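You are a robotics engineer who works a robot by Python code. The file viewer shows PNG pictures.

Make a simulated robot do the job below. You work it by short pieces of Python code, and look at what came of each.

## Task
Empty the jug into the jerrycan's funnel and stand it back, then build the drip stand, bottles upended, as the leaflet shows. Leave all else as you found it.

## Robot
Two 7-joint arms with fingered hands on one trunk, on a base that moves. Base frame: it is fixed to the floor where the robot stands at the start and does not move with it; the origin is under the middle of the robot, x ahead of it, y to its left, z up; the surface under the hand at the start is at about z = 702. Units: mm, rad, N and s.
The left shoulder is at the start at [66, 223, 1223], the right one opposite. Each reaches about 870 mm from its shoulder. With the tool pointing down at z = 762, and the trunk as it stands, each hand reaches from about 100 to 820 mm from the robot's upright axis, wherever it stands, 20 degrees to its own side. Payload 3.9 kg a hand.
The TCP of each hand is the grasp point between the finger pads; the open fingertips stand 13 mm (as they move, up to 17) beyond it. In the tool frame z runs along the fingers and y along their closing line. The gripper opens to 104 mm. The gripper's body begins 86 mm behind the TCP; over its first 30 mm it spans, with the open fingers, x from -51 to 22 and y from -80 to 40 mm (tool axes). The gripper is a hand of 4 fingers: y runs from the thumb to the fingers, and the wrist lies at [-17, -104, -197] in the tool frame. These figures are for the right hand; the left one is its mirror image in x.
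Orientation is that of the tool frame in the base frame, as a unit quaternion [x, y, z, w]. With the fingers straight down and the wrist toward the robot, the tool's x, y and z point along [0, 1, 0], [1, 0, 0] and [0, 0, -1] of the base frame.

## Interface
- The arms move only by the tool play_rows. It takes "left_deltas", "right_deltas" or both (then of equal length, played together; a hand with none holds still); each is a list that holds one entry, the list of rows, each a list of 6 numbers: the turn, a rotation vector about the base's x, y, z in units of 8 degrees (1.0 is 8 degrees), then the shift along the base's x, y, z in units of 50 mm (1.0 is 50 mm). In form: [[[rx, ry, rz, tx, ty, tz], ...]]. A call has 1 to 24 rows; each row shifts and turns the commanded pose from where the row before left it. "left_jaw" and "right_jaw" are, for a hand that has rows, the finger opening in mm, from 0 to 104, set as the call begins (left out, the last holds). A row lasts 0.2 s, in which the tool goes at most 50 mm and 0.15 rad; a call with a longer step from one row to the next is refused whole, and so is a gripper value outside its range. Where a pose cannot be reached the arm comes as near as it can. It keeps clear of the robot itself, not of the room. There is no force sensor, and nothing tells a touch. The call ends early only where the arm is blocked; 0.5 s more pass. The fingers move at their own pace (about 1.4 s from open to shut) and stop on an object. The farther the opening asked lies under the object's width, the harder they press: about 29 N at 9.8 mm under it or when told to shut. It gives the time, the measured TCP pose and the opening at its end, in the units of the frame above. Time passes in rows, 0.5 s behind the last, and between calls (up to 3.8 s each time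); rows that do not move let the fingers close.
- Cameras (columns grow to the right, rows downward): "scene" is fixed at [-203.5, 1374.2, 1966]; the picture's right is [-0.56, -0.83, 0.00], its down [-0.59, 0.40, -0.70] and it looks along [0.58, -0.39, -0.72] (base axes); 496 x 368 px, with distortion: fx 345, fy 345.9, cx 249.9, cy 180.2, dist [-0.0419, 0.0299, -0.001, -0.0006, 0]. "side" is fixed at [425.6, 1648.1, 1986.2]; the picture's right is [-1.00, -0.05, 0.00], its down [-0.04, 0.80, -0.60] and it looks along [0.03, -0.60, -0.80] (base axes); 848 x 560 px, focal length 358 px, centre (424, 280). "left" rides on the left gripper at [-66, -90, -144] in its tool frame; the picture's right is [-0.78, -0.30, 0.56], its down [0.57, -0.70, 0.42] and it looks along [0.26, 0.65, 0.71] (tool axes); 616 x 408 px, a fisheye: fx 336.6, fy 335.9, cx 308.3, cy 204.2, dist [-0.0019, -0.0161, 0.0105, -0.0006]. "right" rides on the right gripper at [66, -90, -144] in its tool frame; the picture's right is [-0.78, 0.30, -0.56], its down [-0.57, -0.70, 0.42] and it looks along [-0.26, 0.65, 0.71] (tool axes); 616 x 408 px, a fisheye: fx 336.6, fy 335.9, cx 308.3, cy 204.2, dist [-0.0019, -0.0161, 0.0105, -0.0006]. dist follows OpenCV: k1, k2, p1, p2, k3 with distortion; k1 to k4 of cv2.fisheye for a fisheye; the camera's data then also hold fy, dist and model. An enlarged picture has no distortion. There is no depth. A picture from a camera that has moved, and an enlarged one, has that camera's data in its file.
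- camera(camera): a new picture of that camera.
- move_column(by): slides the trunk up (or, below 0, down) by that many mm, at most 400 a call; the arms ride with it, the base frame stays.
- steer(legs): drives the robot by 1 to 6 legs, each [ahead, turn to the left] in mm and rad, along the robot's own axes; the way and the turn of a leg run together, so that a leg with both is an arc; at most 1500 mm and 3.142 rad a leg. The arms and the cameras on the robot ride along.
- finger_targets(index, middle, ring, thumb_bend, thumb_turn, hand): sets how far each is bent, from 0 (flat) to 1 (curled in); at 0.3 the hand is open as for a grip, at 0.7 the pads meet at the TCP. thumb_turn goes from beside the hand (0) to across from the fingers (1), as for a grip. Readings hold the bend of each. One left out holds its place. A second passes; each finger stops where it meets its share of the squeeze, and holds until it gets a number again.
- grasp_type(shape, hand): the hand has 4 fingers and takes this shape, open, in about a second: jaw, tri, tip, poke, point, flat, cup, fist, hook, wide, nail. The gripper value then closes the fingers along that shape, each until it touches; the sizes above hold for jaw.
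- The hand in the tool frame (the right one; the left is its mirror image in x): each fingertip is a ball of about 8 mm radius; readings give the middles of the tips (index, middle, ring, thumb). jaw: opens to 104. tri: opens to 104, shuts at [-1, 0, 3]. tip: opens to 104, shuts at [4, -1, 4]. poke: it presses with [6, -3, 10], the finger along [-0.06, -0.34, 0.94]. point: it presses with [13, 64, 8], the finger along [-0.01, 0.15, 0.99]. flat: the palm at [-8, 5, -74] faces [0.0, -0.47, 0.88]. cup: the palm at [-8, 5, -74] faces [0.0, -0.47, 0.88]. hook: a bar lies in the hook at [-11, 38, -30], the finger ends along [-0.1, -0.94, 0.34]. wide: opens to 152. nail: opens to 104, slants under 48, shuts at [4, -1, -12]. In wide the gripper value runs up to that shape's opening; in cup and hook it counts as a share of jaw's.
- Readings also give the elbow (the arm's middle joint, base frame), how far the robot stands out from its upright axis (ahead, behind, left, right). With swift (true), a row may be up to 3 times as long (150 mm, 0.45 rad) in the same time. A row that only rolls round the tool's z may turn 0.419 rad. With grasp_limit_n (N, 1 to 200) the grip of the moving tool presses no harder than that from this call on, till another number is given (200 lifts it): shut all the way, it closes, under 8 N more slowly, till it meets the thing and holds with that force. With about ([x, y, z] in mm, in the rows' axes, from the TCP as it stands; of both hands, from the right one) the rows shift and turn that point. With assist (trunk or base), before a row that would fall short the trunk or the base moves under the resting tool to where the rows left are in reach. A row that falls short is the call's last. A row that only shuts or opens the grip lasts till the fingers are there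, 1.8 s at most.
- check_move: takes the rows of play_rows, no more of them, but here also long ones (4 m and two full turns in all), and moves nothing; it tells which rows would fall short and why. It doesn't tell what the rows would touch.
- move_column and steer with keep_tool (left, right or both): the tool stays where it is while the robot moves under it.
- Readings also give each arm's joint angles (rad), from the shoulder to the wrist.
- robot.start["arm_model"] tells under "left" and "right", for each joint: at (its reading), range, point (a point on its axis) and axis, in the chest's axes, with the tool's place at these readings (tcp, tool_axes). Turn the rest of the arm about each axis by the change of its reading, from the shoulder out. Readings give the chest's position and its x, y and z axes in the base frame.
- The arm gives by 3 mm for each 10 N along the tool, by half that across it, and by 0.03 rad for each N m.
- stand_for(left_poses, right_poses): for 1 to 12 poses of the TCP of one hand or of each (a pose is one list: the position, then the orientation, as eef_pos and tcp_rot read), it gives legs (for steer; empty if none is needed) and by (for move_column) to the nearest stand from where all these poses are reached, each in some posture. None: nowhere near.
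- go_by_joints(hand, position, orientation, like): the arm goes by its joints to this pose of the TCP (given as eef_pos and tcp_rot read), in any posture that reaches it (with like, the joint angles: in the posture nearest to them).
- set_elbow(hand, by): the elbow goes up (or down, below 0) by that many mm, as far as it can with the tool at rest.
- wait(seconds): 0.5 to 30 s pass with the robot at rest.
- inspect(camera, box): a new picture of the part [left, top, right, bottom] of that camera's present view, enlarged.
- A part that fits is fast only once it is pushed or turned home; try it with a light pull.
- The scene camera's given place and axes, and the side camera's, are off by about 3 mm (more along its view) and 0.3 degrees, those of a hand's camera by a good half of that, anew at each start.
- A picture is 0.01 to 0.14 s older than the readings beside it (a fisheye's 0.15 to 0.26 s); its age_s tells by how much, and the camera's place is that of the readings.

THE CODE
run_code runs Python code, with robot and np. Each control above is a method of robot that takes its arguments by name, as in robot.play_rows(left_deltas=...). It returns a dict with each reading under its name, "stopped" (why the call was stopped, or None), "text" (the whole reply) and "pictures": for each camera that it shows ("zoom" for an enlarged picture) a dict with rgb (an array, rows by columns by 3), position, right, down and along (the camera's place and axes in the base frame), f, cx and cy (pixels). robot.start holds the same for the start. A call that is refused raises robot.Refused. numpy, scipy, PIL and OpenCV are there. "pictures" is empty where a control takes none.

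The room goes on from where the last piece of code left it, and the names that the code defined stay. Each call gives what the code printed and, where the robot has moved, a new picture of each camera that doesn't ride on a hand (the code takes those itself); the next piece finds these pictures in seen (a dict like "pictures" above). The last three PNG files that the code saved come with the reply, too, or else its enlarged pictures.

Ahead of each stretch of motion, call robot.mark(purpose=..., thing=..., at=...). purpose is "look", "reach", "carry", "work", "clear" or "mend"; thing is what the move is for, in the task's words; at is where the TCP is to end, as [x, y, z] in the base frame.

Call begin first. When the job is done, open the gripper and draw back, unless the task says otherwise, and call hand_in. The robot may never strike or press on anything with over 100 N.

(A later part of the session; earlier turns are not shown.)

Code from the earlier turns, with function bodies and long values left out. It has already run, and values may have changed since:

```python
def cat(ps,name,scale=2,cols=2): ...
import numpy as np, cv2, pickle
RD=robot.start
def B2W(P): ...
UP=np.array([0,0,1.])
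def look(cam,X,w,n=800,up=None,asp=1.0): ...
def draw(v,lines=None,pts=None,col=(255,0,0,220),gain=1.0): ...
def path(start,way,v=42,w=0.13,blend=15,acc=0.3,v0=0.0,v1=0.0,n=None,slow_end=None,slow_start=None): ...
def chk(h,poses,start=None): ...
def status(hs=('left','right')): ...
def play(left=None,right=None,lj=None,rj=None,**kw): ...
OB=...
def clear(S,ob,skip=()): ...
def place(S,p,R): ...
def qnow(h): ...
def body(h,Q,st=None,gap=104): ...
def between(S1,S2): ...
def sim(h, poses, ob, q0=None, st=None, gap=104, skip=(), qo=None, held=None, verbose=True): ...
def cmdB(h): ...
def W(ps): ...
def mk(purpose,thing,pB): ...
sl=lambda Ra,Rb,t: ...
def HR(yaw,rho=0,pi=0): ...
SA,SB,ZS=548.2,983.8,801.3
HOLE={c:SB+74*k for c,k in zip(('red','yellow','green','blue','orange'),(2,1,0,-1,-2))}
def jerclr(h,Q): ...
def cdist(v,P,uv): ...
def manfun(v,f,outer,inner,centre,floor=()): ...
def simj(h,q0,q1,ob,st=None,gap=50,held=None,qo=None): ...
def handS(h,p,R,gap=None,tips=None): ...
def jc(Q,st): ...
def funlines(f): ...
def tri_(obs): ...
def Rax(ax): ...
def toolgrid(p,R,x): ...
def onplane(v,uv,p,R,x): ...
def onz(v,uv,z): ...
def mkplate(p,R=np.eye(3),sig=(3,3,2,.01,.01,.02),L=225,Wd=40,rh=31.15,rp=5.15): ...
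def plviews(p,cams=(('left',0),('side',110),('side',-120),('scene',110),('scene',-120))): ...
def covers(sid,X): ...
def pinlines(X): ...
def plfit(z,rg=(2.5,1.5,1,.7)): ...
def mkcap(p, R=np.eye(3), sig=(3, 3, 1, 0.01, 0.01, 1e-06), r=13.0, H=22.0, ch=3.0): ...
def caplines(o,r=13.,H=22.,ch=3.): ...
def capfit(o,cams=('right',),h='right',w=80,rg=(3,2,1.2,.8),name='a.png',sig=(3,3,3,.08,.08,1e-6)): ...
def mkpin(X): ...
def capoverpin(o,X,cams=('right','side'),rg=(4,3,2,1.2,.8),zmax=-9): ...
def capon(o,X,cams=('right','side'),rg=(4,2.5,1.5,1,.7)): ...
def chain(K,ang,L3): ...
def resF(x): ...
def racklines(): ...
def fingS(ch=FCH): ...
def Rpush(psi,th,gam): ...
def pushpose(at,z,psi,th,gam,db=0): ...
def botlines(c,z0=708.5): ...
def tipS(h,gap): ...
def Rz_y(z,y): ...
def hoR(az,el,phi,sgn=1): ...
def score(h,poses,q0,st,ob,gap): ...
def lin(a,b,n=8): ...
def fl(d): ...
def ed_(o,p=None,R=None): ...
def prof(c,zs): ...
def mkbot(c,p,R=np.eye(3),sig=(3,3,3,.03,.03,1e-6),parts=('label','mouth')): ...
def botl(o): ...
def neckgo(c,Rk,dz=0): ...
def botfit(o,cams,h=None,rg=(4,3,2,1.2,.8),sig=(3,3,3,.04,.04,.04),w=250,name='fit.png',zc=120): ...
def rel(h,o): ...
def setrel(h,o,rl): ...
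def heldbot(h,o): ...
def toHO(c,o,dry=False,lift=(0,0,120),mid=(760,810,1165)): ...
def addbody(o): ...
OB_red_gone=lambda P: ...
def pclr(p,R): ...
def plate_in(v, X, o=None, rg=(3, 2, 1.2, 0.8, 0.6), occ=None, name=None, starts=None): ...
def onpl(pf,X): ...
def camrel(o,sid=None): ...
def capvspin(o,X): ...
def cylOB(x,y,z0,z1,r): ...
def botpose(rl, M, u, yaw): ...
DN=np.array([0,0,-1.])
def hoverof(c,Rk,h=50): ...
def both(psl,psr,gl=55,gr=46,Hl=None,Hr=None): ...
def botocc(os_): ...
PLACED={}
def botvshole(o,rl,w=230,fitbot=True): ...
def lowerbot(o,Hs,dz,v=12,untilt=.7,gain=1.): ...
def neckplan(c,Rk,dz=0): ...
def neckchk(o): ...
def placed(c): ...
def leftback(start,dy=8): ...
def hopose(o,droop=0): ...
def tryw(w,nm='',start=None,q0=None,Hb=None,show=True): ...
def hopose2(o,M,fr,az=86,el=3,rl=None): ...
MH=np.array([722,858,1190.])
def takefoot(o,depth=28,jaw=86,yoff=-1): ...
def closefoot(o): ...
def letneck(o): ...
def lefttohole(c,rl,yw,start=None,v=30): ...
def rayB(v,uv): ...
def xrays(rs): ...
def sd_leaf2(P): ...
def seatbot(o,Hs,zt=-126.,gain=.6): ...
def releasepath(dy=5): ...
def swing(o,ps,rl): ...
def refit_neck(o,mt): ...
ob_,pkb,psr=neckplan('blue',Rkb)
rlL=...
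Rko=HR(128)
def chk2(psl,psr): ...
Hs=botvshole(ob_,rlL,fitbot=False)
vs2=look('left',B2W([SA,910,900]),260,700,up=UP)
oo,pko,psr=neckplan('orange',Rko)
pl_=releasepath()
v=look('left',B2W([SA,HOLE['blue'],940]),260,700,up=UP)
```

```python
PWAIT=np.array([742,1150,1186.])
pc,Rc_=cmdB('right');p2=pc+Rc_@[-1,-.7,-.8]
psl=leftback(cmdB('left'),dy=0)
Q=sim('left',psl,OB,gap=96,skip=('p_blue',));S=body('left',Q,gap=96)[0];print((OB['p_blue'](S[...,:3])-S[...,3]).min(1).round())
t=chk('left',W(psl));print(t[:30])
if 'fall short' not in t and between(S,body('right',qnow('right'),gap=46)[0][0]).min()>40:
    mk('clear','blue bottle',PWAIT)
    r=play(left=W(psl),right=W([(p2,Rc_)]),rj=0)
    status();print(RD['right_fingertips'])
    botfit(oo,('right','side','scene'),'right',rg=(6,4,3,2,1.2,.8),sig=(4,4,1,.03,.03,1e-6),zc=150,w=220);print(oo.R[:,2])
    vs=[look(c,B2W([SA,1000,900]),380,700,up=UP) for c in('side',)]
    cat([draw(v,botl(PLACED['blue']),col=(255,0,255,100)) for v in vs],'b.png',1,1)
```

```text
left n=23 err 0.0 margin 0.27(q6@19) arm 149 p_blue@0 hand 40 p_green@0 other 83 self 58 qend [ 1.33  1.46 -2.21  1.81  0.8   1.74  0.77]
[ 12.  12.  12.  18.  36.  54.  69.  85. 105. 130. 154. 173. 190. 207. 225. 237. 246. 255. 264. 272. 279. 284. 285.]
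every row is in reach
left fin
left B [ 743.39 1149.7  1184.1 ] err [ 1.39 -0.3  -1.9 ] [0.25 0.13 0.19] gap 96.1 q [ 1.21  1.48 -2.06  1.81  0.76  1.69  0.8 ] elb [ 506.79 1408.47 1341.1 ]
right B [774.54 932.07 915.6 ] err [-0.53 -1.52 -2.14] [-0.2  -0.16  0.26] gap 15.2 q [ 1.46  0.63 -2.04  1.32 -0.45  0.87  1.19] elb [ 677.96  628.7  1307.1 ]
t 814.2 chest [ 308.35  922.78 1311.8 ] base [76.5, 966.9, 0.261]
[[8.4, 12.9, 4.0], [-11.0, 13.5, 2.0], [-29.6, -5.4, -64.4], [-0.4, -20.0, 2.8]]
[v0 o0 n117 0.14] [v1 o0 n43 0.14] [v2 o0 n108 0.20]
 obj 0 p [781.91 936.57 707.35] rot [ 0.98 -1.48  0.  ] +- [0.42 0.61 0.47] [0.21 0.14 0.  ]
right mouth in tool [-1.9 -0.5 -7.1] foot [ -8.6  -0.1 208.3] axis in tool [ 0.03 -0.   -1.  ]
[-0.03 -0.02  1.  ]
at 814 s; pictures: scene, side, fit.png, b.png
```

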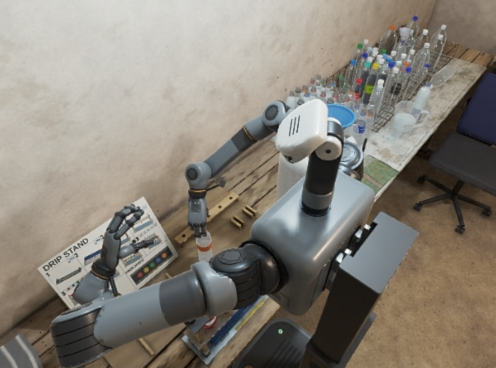

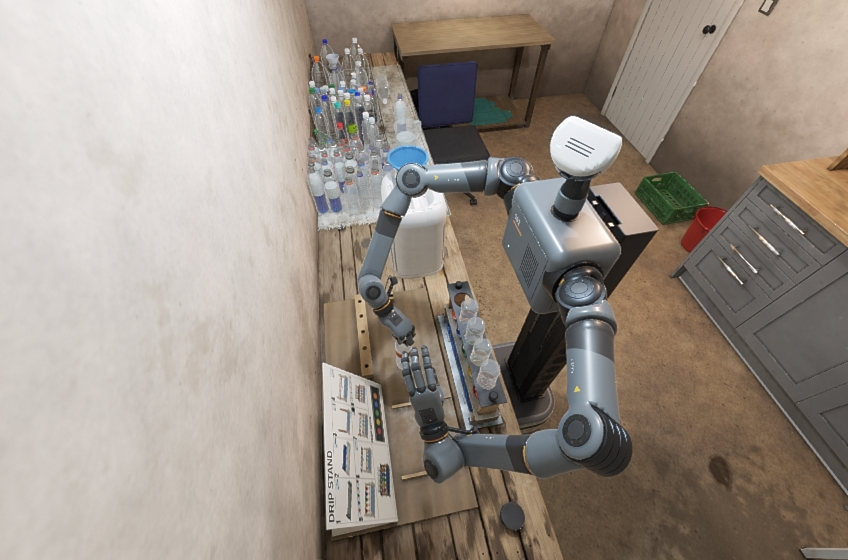

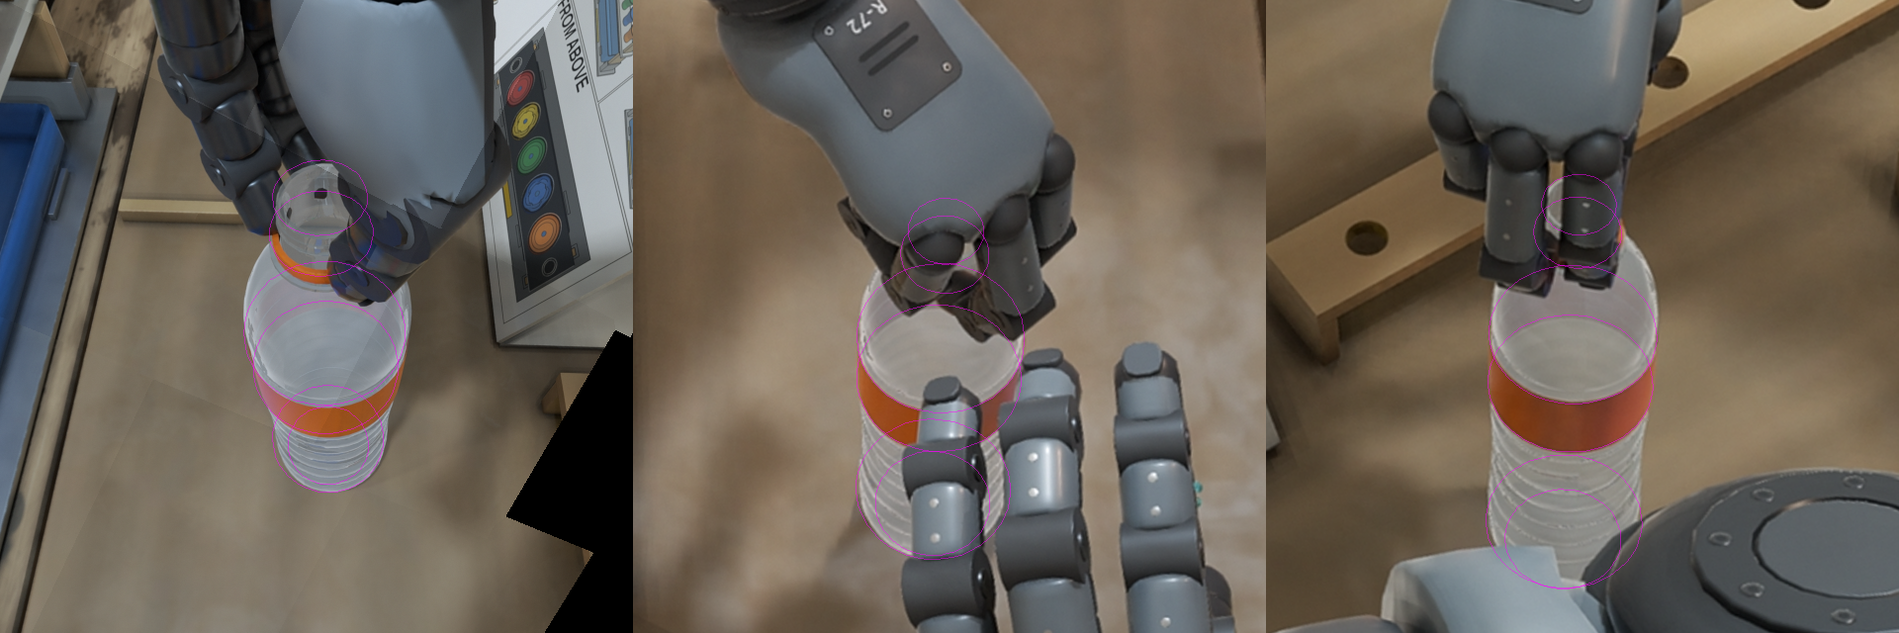

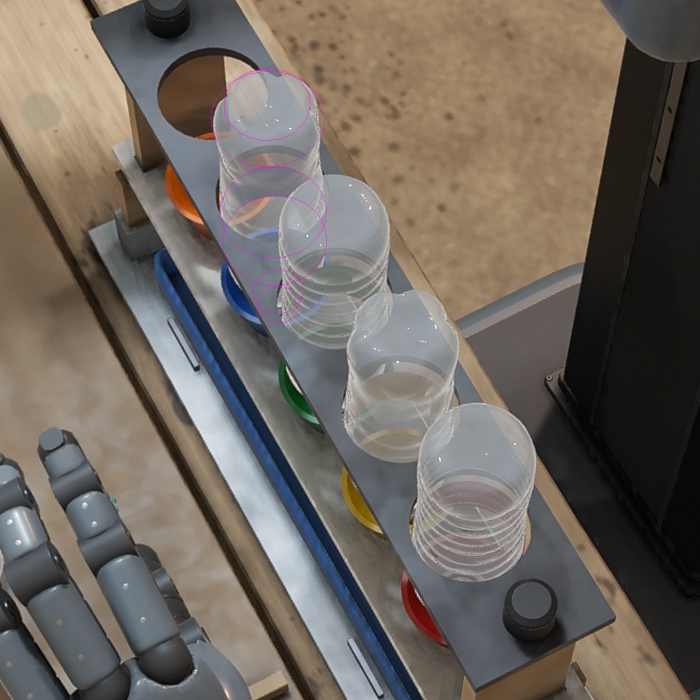

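```python
OB.pop('b_orange',None);rl=rel('right',oo);pc,Rc_=cmdB('right');Hb=heldbot('right',oo)
ph,Rh=hopose2(oo,MH,180)
w=[(pc+[0,-2,25],Rc_),(pc+[0,-50,130],sl(Rc_,Rh,.12)),(np.array([755,835,1170.]),sl(Rc_,Rh,.52)),(ph,Rh)]
ps=path(cmdB('right'),w,v=32,w=.11,blend=30,slow_start=(25,10));Q=sim('right',ps,OB,gap=20,held=Hb)
Hs_=np.array([place(Hb,*x) for x in ps]);cc,nn=clear(Hs_,OB,('table',));Sl=body('left',qnow('left'),gap=96)[0][0]
dl=between(Hs_,Sl).min();print(cc.min(),nn[cc.argmin()],dl,jerclr('right',Q).min(),len(ps))
t=chk('right',W(ps));print(t[:40]);mk('carry','orange bottle',ph)
if 'fall short' not in t and cc.min()>25 and dl>40 and jerclr('right',Q).min()>40:
    swing(oo,ps,rl)
```

```text
right n=23 err 0.0 margin 0.53(q3@0) arm 111 jer@22 hand 115 jer@16 other 196 self 225 held -4 table@0 qend [ 1.08  1.36 -1.54  1.85 -0.01  1.41 -0.54]
83.3313597436993 rack 65.39642835919217 110.97108087226411 23
every row is in reach
right fingertips a
left B [ 743.44 1149.48 1184.  ] err [ 1.44 -0.52 -2.  ] [0.32 0.02 0.25] gap 96.1 q [ 1.21  1.48 -2.06  1.81  0.76  1.69  0.8 ] elb [ 506.79 1408.47 1341.1 ]
right B [ 721.41  861.29 1188.7 ] err [-0.16  2.06  0.78] [-0.11  0.2  -0.02] gap 14.8 q [ 1.08  1.36 -1.52  1.85 -0.01  1.41 -0.53] elb [ 548.8   457.18 1318.2 ]
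t 819.1 chest [ 308.55  922.73 1311.8 ] base [76.5, 967.0, 0.261]
[[8.9, 11.3, 3.4], [-11.0, 13.5, 2.0], [-29.6, -5.4, -64.4], [-0.4, -20.0, 2.8]] [112.46]
[v0 o0 n105 0.18] [v1 o0 n102 0.15] [v2 o0 n108 0.19] [v3 o0 n110 0.11]
 obj 0 p [ 741.31 1069.56 1175.57] rot [ 77.12 -41.93  36.9 ] +- [0.23 0.26 0.4 ] [0.31 3.37 0.18]
right mouth in tool [-2.7  0.4 -5.6] foot [ 17.2  -4.9 208.9] axis in tool [-0.09  0.02 -0.99]
[ 741.31 1069.56 1175.57] [-0.1  -0.99  0.07]
at 819 s; pictures: scene, side, fit.png
```

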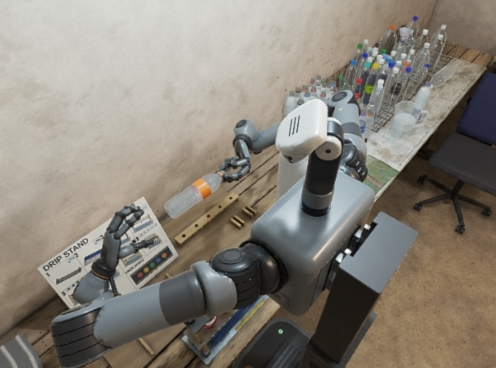

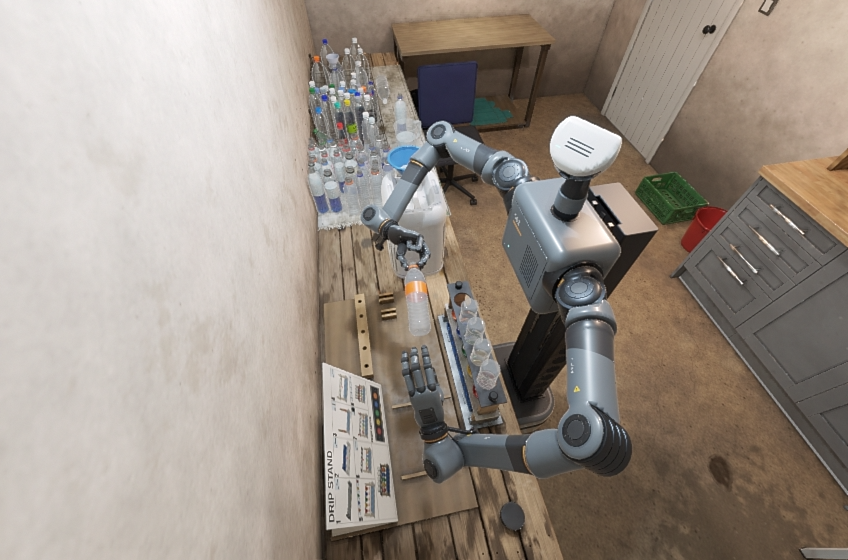

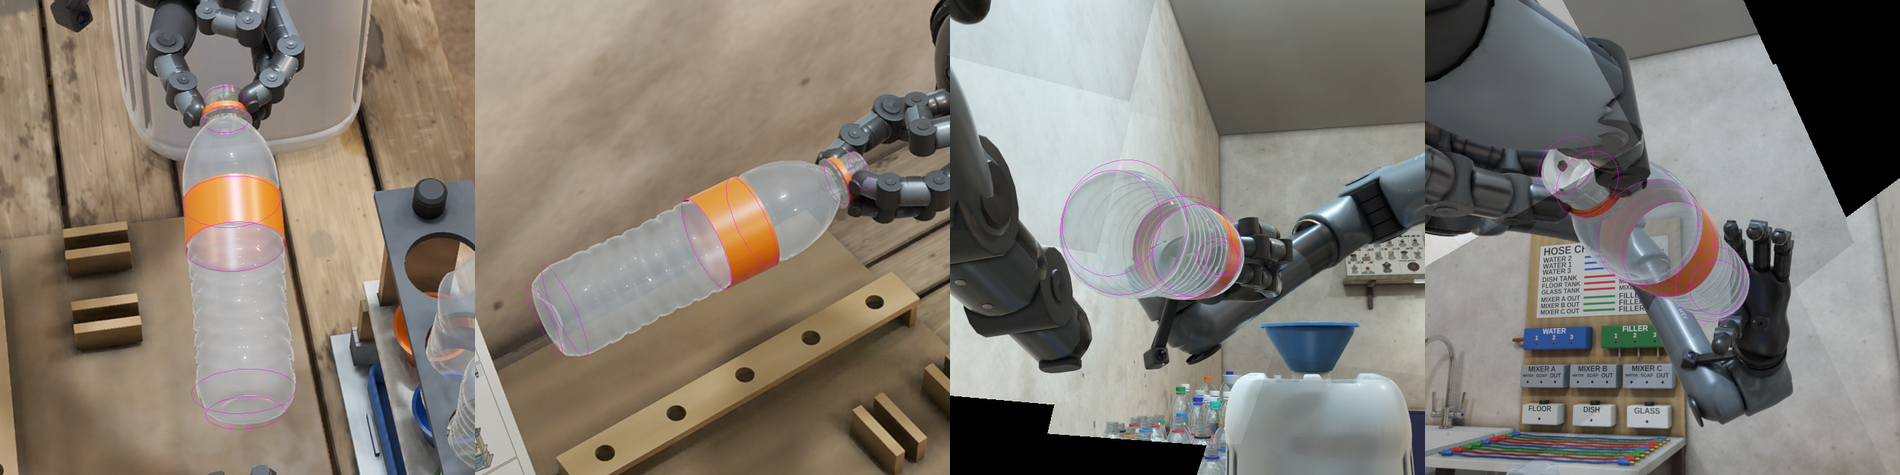

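```python
takefoot(oo,yoff=.5)
```

```text
[v0 o0 n101 0.23] [v1 o0 n96 0.24] [v2 o0 n130 0.18] [v3 o0 n110 0.07]
 obj 0 p [ 742.76 1069.86 1177.16] rot [ 77.19 -42.57  36.33] +- [0.2  0.24 0.34] [0.15 1.14 0.1 ]
left mouth in tool [ -3.2   0.2 188.4] foot [  0.1   1.3 -27.1] axis in tool [-0.01 -0.01  1.  ]
[[-10.7, 51.2, 4.8], [10.6, 50.7, 3.9], [33.4, 51.7, 0.3], [-0.2, -51.4, 2.8]]
at 822 s; pictures: scene, side, fit.png
```

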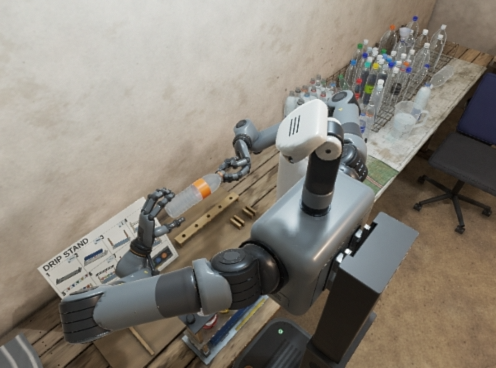

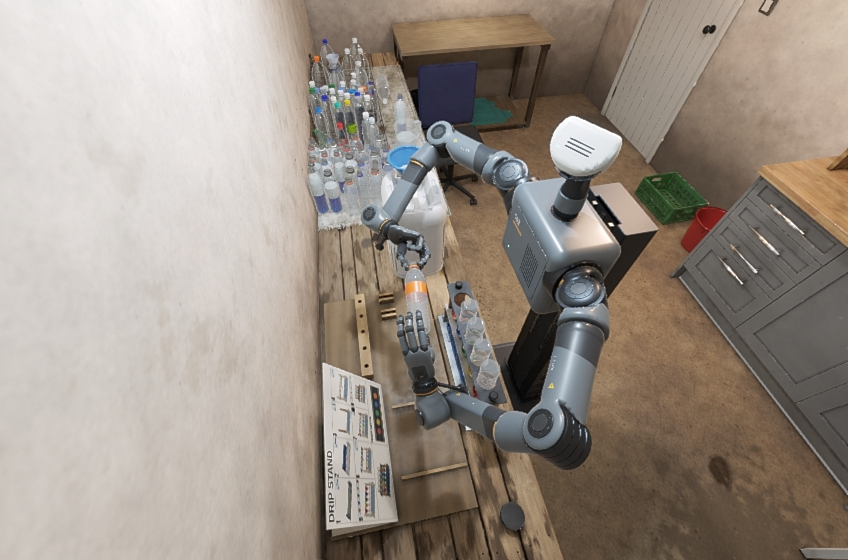

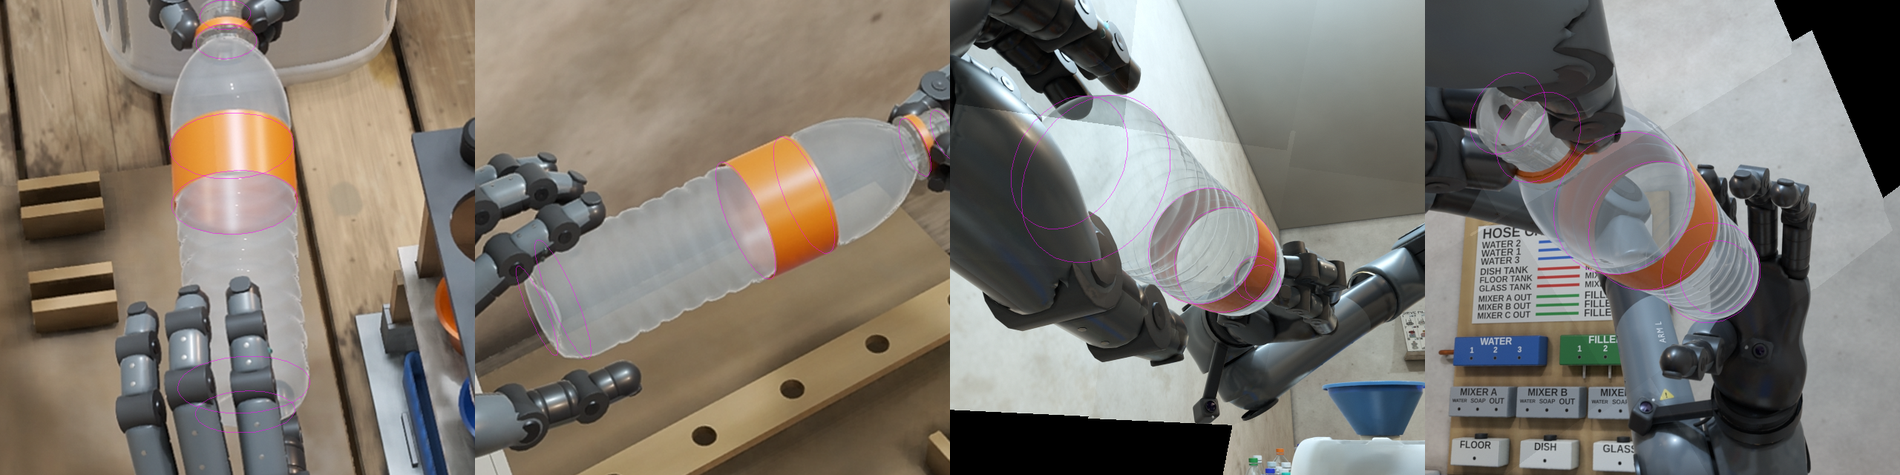

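```python
closefoot(oo)
T_=np.array(RD['left_fingertips']);okg=48<RD['left_finger_gap']<57 and abs(T_[0,1]-T_[1,1])<5
print(okg)
if okg: rlL=letneck(oo)
```

```text
[[-9.5, 39.3, 6.6], [10.2, 41.2, 7.4], [33.4, 51.7, 0.3], [-3.0, -28.4, 6.2]] [0.44, 0.44, 0.37, 0.64, 0.98] 52.7
[v0 o0 n103 0.19] [v1 o0 n98 0.21] [v2 o0 n131 0.18] [v3 o0 n110 0.11]
 obj 0 p [ 743.62 1069.72 1181.1 ] rot [ 78.   -43.13  35.97] +- [0.21 0.23 0.38] [0.28 2.27 0.15]
left mouth in tool [ -3.2   0.9 188.8] foot [ -0.3   5.5 -26.7] axis in tool [-0.01 -0.02  1.  ]
[[8.9, 11.3, 3.4], [-11.2, 13.9, 4.1], [-29.6, -5.4, -64.4], [-0.6, -20.2, 3.1]]
True
[[-9.5, 39.3, 6.6], [11.5, 39.5, 7.1], [33.4, 51.7, 0.3], [-4.0, -27.1, 5.9]] [[10.0, 33.5, 3.6], [-11.3, 33.0, 3.8], [-29.6, -6.7, -53.5], [0.0, -33.1, 3.8]]
[v0 o0 n116 0.32] [v1 o0 n87 0.19] [v2 o0 n135 0.17] [v3 o0 n118 0.26]
 obj 0 p [ 744.2  1069.97 1184.01] rot [ 77.65 -43.46  35.74] +- [0.2  0.24 0.35] [0.28 2.26 0.13]
left mouth in tool [ -5.2   3.7 188.6] foot [ -0.6   8.3 -26.8] axis in tool [-0.02 -0.02  1.  ]
at 826 s; pictures: scene, side, fit.png
```

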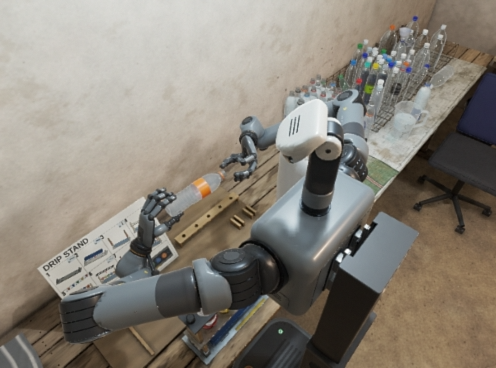

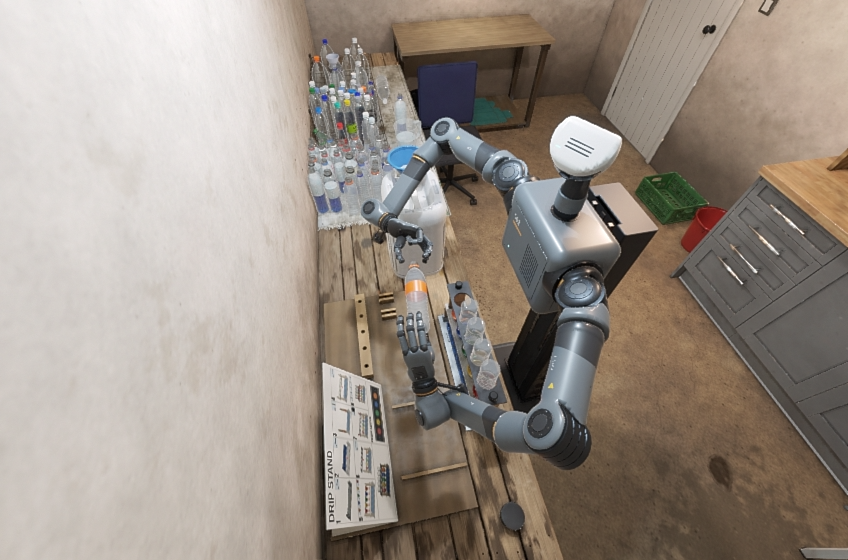

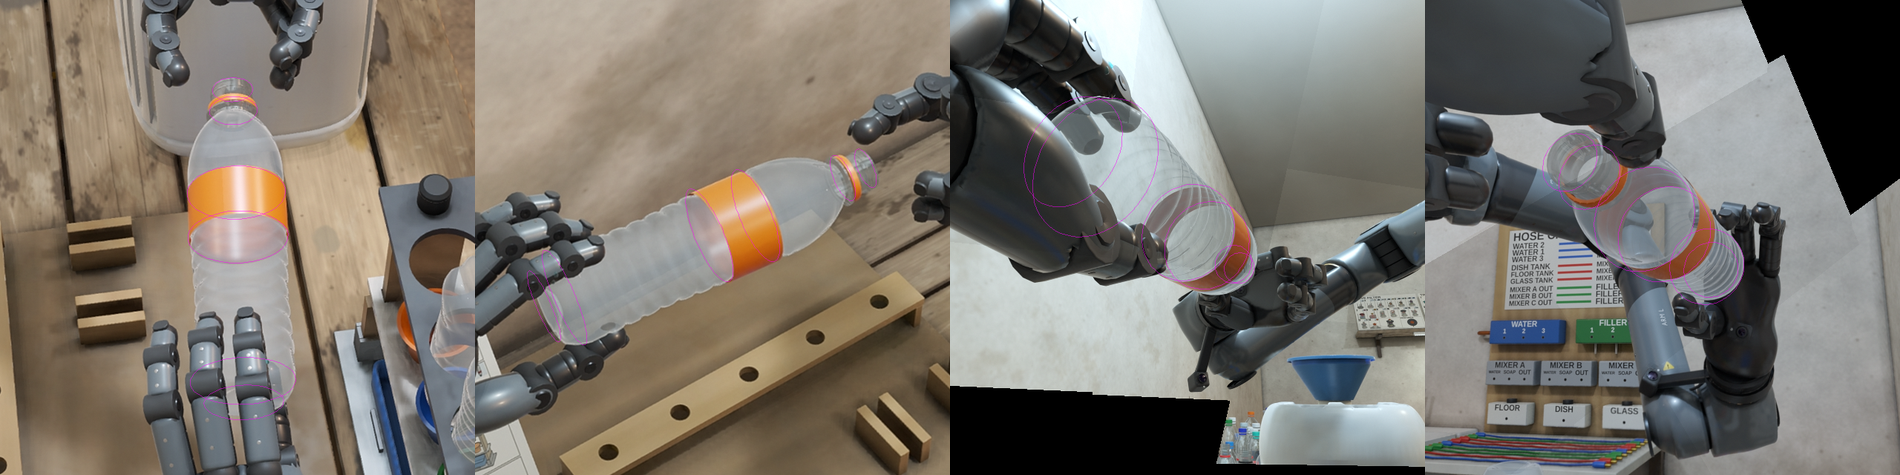

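```python
Hl=heldbot('left',oo)
for yw in (175,190,205):
    psl=lefttohole('orange',rlL,yw);print(yw);Q=sim('left',psl+[botpose(rlL,[SA,HOLE['orange'],z],DN,yw) for z in (900,850,805)],OB,gap=55)
    Hs=np.array([place(Hl,*x) for x in psl]);cc,nn=clear(Hs,OB,('plate',));print('   held',cc.min().round(),nn[cc.argmin()])
pc,Rc_=cmdB('right');YW=190
for P_,yaw in (((870,760,1080),130),((900,740,1060),120)):
    Rr=HR(yaw)
    psr=path(cmdB('right'),[(pc+[15,-22,0],sl(Rc_,Rr,.04)),(np.array([815,770,1160.]),sl(Rc_,Rr,.45)),(np.array(P_,float),Rr)],v=26,w=.11,blend=24)
    psl=[cmdB('left')]*3+lefttohole('orange',rlL,YW)
    both(psl+[botpose(rlL,[SA,HOLE['orange'],z],DN,YW) for z in (900,850,805)],psr,Hl=Hl,gr=80)
```

```text
175
left n=31 err 0.0 margin 0.41(q6@0) arm 149 p_red@0 hand 28 p_blue@30 other -51 self 50 qend [ 1.92  0.25 -2.09  1.7  -0.4   0.98  0.88]
   held 16.0 p_blue
190
left n=29 err 0.0 margin 0.42(q6@0) arm 149 p_red@0 hand 35 capR@28 other -48 self 52 qend [ 1.92  0.33 -2.13  1.81 -0.32  0.81  0.99]
   held 15.0 p_blue
205
left n=28 err 0.0 margin 0.40(q3@27) arm 144 p_blue@27 hand 25 p_blue@27 other -26 self 53 qend [ 1.92  0.42 -2.17  1.92 -0.25  0.62  1.09]
   held 15.0 p_blue
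left n=32 err 0.0 margin 0.41(q6@2) arm 147 p_red@1 hand 35 capR@31 other 109 self 52 held -35 plate@31 qend [ 1.92  0.33 -2.13  1.81 -0.32  0.81  0.99]
right n=32 err 0.0 margin 0.51(q6@1) arm 100 jer@0 hand 82 jer@4 other -43 self 209 qend [ 1.58  0.98 -1.92  1.15 -0.51  1.43  1.05]
n 32 arms apart [ 34  33  33  30  30  40  59  78  92 102 110 115 121 125 129 133 137 139 138 134 130 127 116 122 129 124 123 123 124 154 133 112] jer 100.0
left n=32 err 0.0 margin 0.41(q6@2) arm 147 p_red@1 hand 35 capR@31 other 119 self 52 held -35 plate@31 qend [ 1.92  0.33 -2.13  1.81 -0.32  0.81  0.99]
right n=32 err 0.0 margin 0.51(q6@1) arm 87 wall@22 hand 76 jer@5 other -43 self 209 qend [ 1.53  0.95 -1.95  1.02 -0.44  1.38  1.08]
n 32 arms apart [ 34  33  32  29  28  37  54  73  88 101 113 121 130 139 147 156 165 174 177 176 170 159 139 130 124 121 119 120 120 149 167 156] jer 100.0
at 826 s; pictures: none, as the robot has not moved
```

```python
Rr=HR(130);PR=np.array([870,760,1080.])
psr=path(cmdB('right'),[(pc+[15,-22,0],sl(Rc_,Rr,.04)),(np.array([815,770,1160.]),sl(Rc_,Rr,.45)),(PR,Rr)],v=26,w=.11,blend=24)
psl=[cmdB('left')]*3+lefttohole('orange',rlL,YW)
psl,psr=both(psl,psr,Hl=Hl,gr=80)
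t=chk2(psl,psr);print(t[:60])
if 'fall short' not in t:
    mk('carry','orange bottle',botpose(rlL,[SA,HOLE['orange'],804],DN,YW)[0])
    r=play(left=W(psl),right=W(psr),rj=80);status();print(RD['left_fingertips'])
    setrel('left',oo,rlL)
    botfit(oo,('left','right'),'left',rg=(4,3,2,1.2,.8),sig=(2,2,1,.02,.02,.02),zc=110,w=260,name='b.png')
    Hs=botvshole(oo,rlL)
```

```text
left n=29 err 0.0 margin 0.41(q6@2) arm 147 p_red@1 hand 100 p_red@1 other 116 self 52 held 10 plate@28 qend [ 2.16  0.56 -1.98  1.93 -0.24  1.02  1.1 ]
right n=29 err 0.0 margin 0.51(q6@1) arm 100 jer@0 hand 82 jer@4 other 39 self 209 qend [ 1.58  0.98 -1.92  1.15 -0.51  1.43  1.05]
n 29 arms apart [ 34  33  33  30  30  40  59  78  92 102 110 115 121 125 129 133 137 139 138 134 130 127 116 122 129 124 123 123 124] jer 100.0
every row is in reach
left fingertips at the last pose, as n
left B [ 555.82  836.37 1133.4 ] err [-0.21  0.35 -0.14] [-0.08 -0.21  0.23] gap 50.9 q [ 2.17  0.56 -1.99  1.93 -0.23  1.02  1.09] elb [ 633.03 1138.88 1501.5 ]
right B [ 869.32  759.01 1080.9 ] err [-0.68 -0.99  0.9 ] [-0.05  0.22 -0.2 ] gap 81.0 q [ 1.6   0.98 -1.96  1.15 -0.48  1.43  1.04] elb [ 643.63  557.69 1374.9 ]
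t 834.1 chest [ 308.48  922.44 1311.4 ] base [76.5, 966.9, 0.261]
[[-9.5, 39.3, 6.6], [11.5, 39.5, 7.1], [33.4, 51.7, 0.3], [-3.7, -26.2, 6.1]]
[v0 o0 n122 0.16] [v1 o0 n90 0.14]
 obj 0 p [ 544.42  832.04 1159.91] rot [-51.22 170.92   0.04] +- [0.68 0.61 0.57] [0.18 0.24 1.15]
left mouth in tool [ -3.    2.7 189. ] foot [  2.9  12.5 -26.2] axis in tool [-0.03 -0.04  1.  ]
[v0 o0 n125 0.15]
 obj 0 p [ 545.17  833.08 1161.14] rot [-51.34 171.    -0.17] +- [0.69 0.67 0.63] [0.25 0.26 1.14]
left mouth in tool [ -3.3   2.2 187.7] foot [  2.   11.6 -27.5] axis in tool [-0.03 -0.04  1.  ]
[v0 o0 n235 0.03]
 obj 0 p [548.5  983.14 931.42] rot [ 0.05 -0.17 -0.04] +- [0.08 0.07 0.42] [0.12 0.14 0.03]
hole seen [549.01 835.96 931.51] | axis off hole at mouth [ 1.5 -1.7 14.2] at shoulder [-0.1 -2.1 79.7] at 90 [ -1.6  -2.4 139.7] tilt [0.03 0.01]
at 834 s; pictures: scene, side, b.png, a.png, fit.png
```

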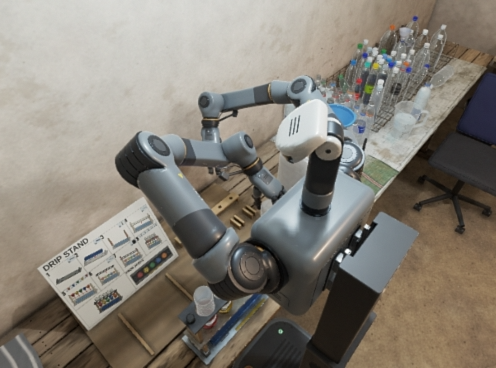

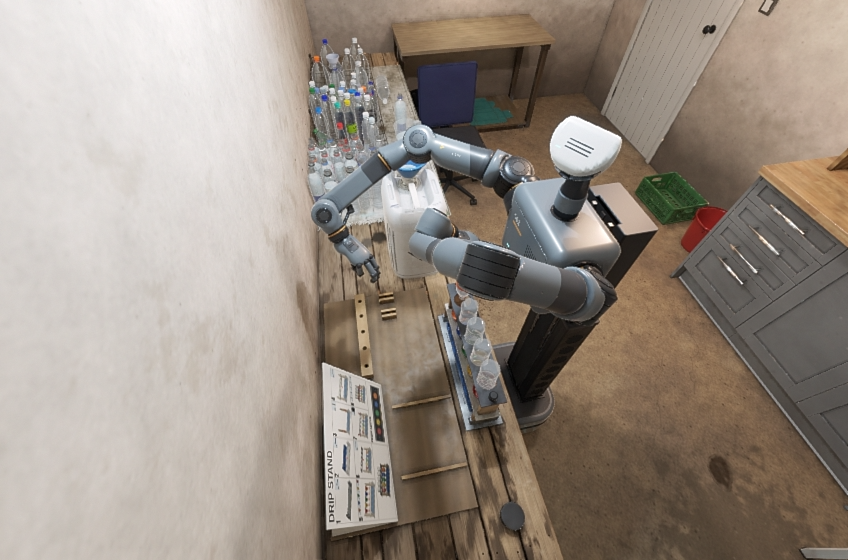

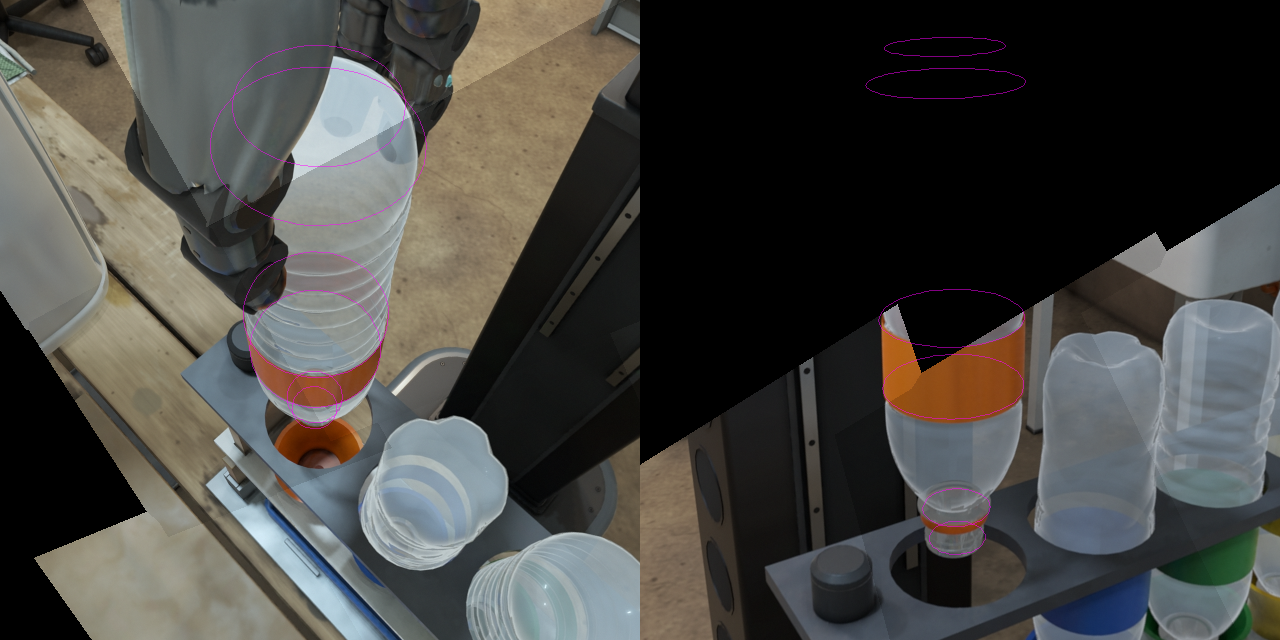

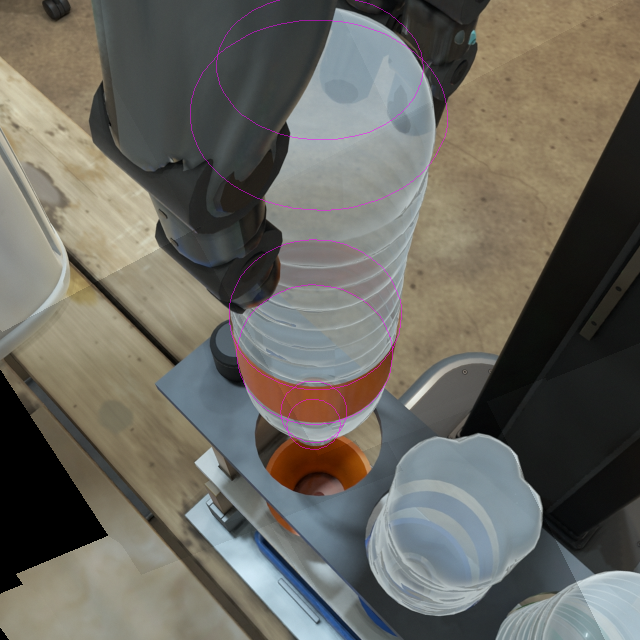

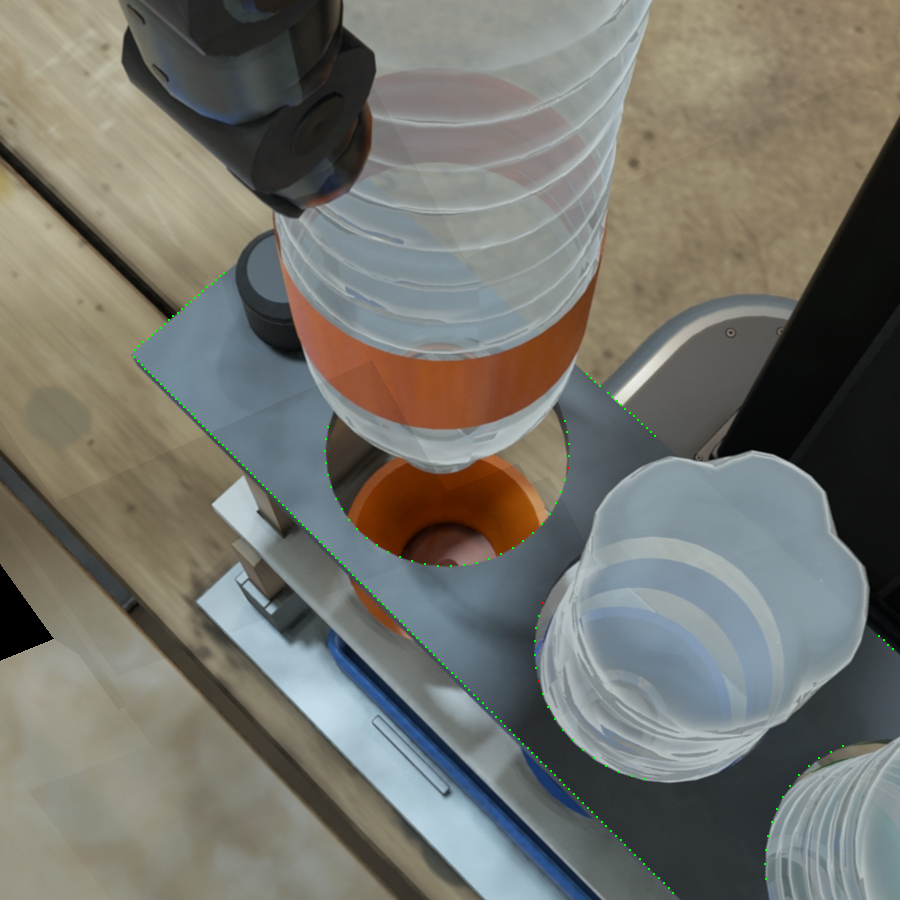

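```python
rlL=rel('left',oo)
r=lowerbot(oo,Hs,62,gain=.4,untilt=.7)
status(('left',));Hs=botvshole(oo,rlL)
```

```text
left B [ 559.94  838.44 1071.6 ] err [1.74 1.13 0.21] [-0.22 -0.14  0.13] gap 50.9 q [ 2.05  0.47 -2.05  1.89 -0.28  0.93  1.03] elb [ 654.11 1130.86 1465.2 ]
t 836.9 chest [ 308.48  922.44 1311.3 ] base [76.5, 966.9, 0.261]
[v0 o0 n136 0.17]
 obj 0 p [ 549.18  833.49 1099.36] rot [-51.58 172.2    1.15] +- [0.7  0.6  0.64] [0.19 0.24 1.14]
left mouth in tool [ -4.9   3.9 187.9] foot [  3.7  12.5 -27.2] axis in tool [-0.04 -0.04  1.  ]
[v0 o0 n204 0.02]
 obj 0 p [547.5  983.06 932.19] rot [ 0.05 -0.14 -0.03] +- [0.1  0.06 0.38] [0.11 0.13 0.03]
hole seen [548.02 835.88 932.28] | axis off hole at mouth [  1.2   0.5 -48.4] at shoulder [ 1.2 -0.4 17.1] at 90 [ 1.2 -1.2 77.1] tilt [0.   0.01]
at 837 s; pictures: scene, side, a.png, fit.png
```

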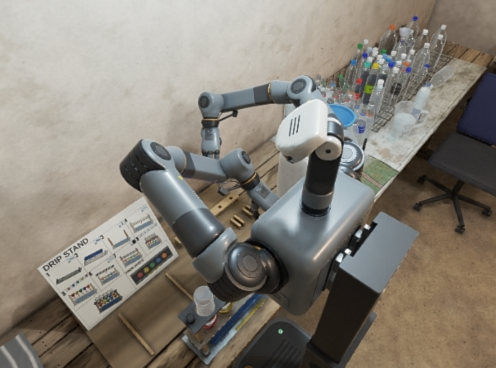

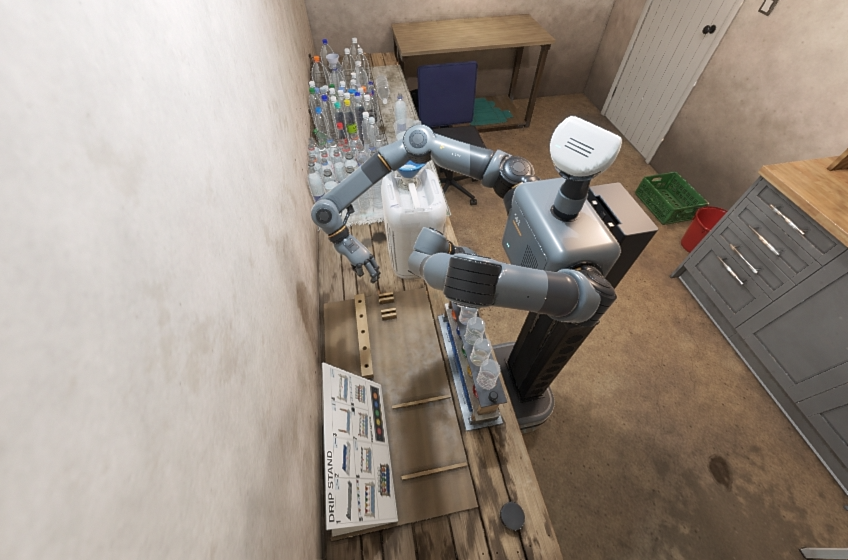

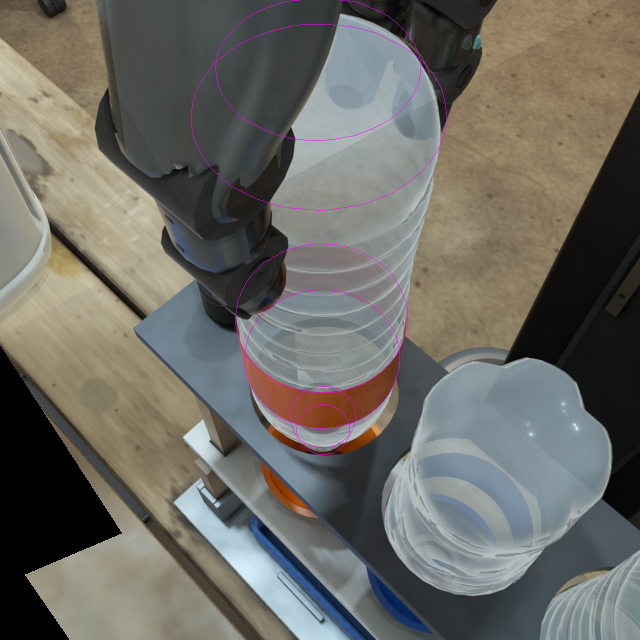

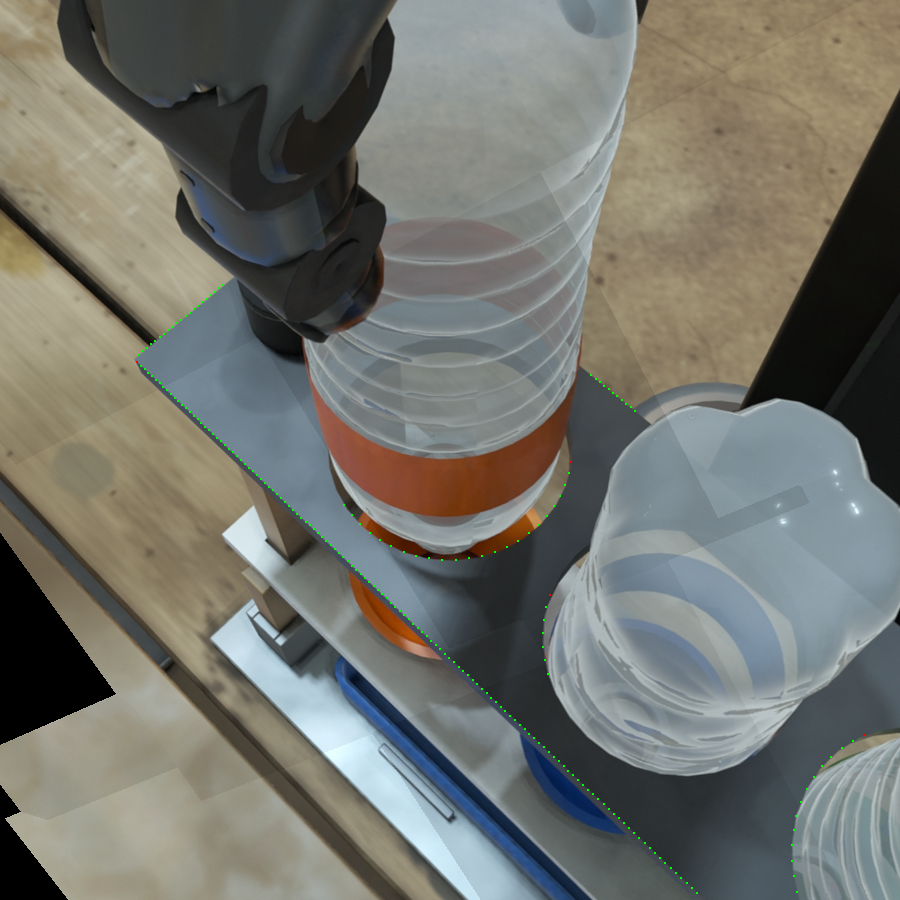

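```python
r=seatbot(oo,Hs,gain=.7)
status();print(RD['left_fingertips']);Hs=botvshole(oo,rlL,fitbot=False)
placed('orange')
v=look('right',B2W([SA,930,860]),420,1200,up=UP,asp=.8)
cat([draw(v,sum([botl(o) for o in PLACED.values()],[]),col=(255,0,255,90),gain=1.2)],'b.png',1,1)
```

```text
down 77.59844771467692
left B [558.68 837.93 994.9 ] err [ 1.3  -0.3   1.13] [ 0.08 -0.15  0.13] gap 51.0 q [ 1.91  0.35 -2.13  1.8  -0.3   0.82  0.96] elb [ 670.62 1105.64 1412.3 ]
right B [ 869.46  759.18 1079.4 ] err [-0.54 -0.82 -0.6 ] [-0.16  0.2  -0.2 ] gap 81.0 q [ 1.6   0.98 -1.96  1.14 -0.48  1.43  1.04] elb [ 648.74  557.55 1376.8 ]
t 839.9 chest [ 308.01  922.66 1312.3 ] base [76.5, 966.9, 0.261]
[[-9.5, 39.3, 6.6], [11.5, 39.5, 7.1], [33.4, 51.7, 0.3], [-3.7, -26.2, 6.1]]
[v0 o0 n196 0.02]
 obj 0 p [548.34 984.06 931.77] rot [ 0.21 -0.04 -0.02] +- [0.11 0.06 0.35] [0.1  0.13 0.04]
hole seen [548.92 836.88 931.48] | axis off hole at mouth [   1.    -2.3 -124.1] at shoulder [  0.6  -2.2 -58.6] at 90 [ 0.2 -2.1  1.4] tilt [ 0.01 -0.  ]
at 840 s; pictures: scene, side, fit.png, b.png
```

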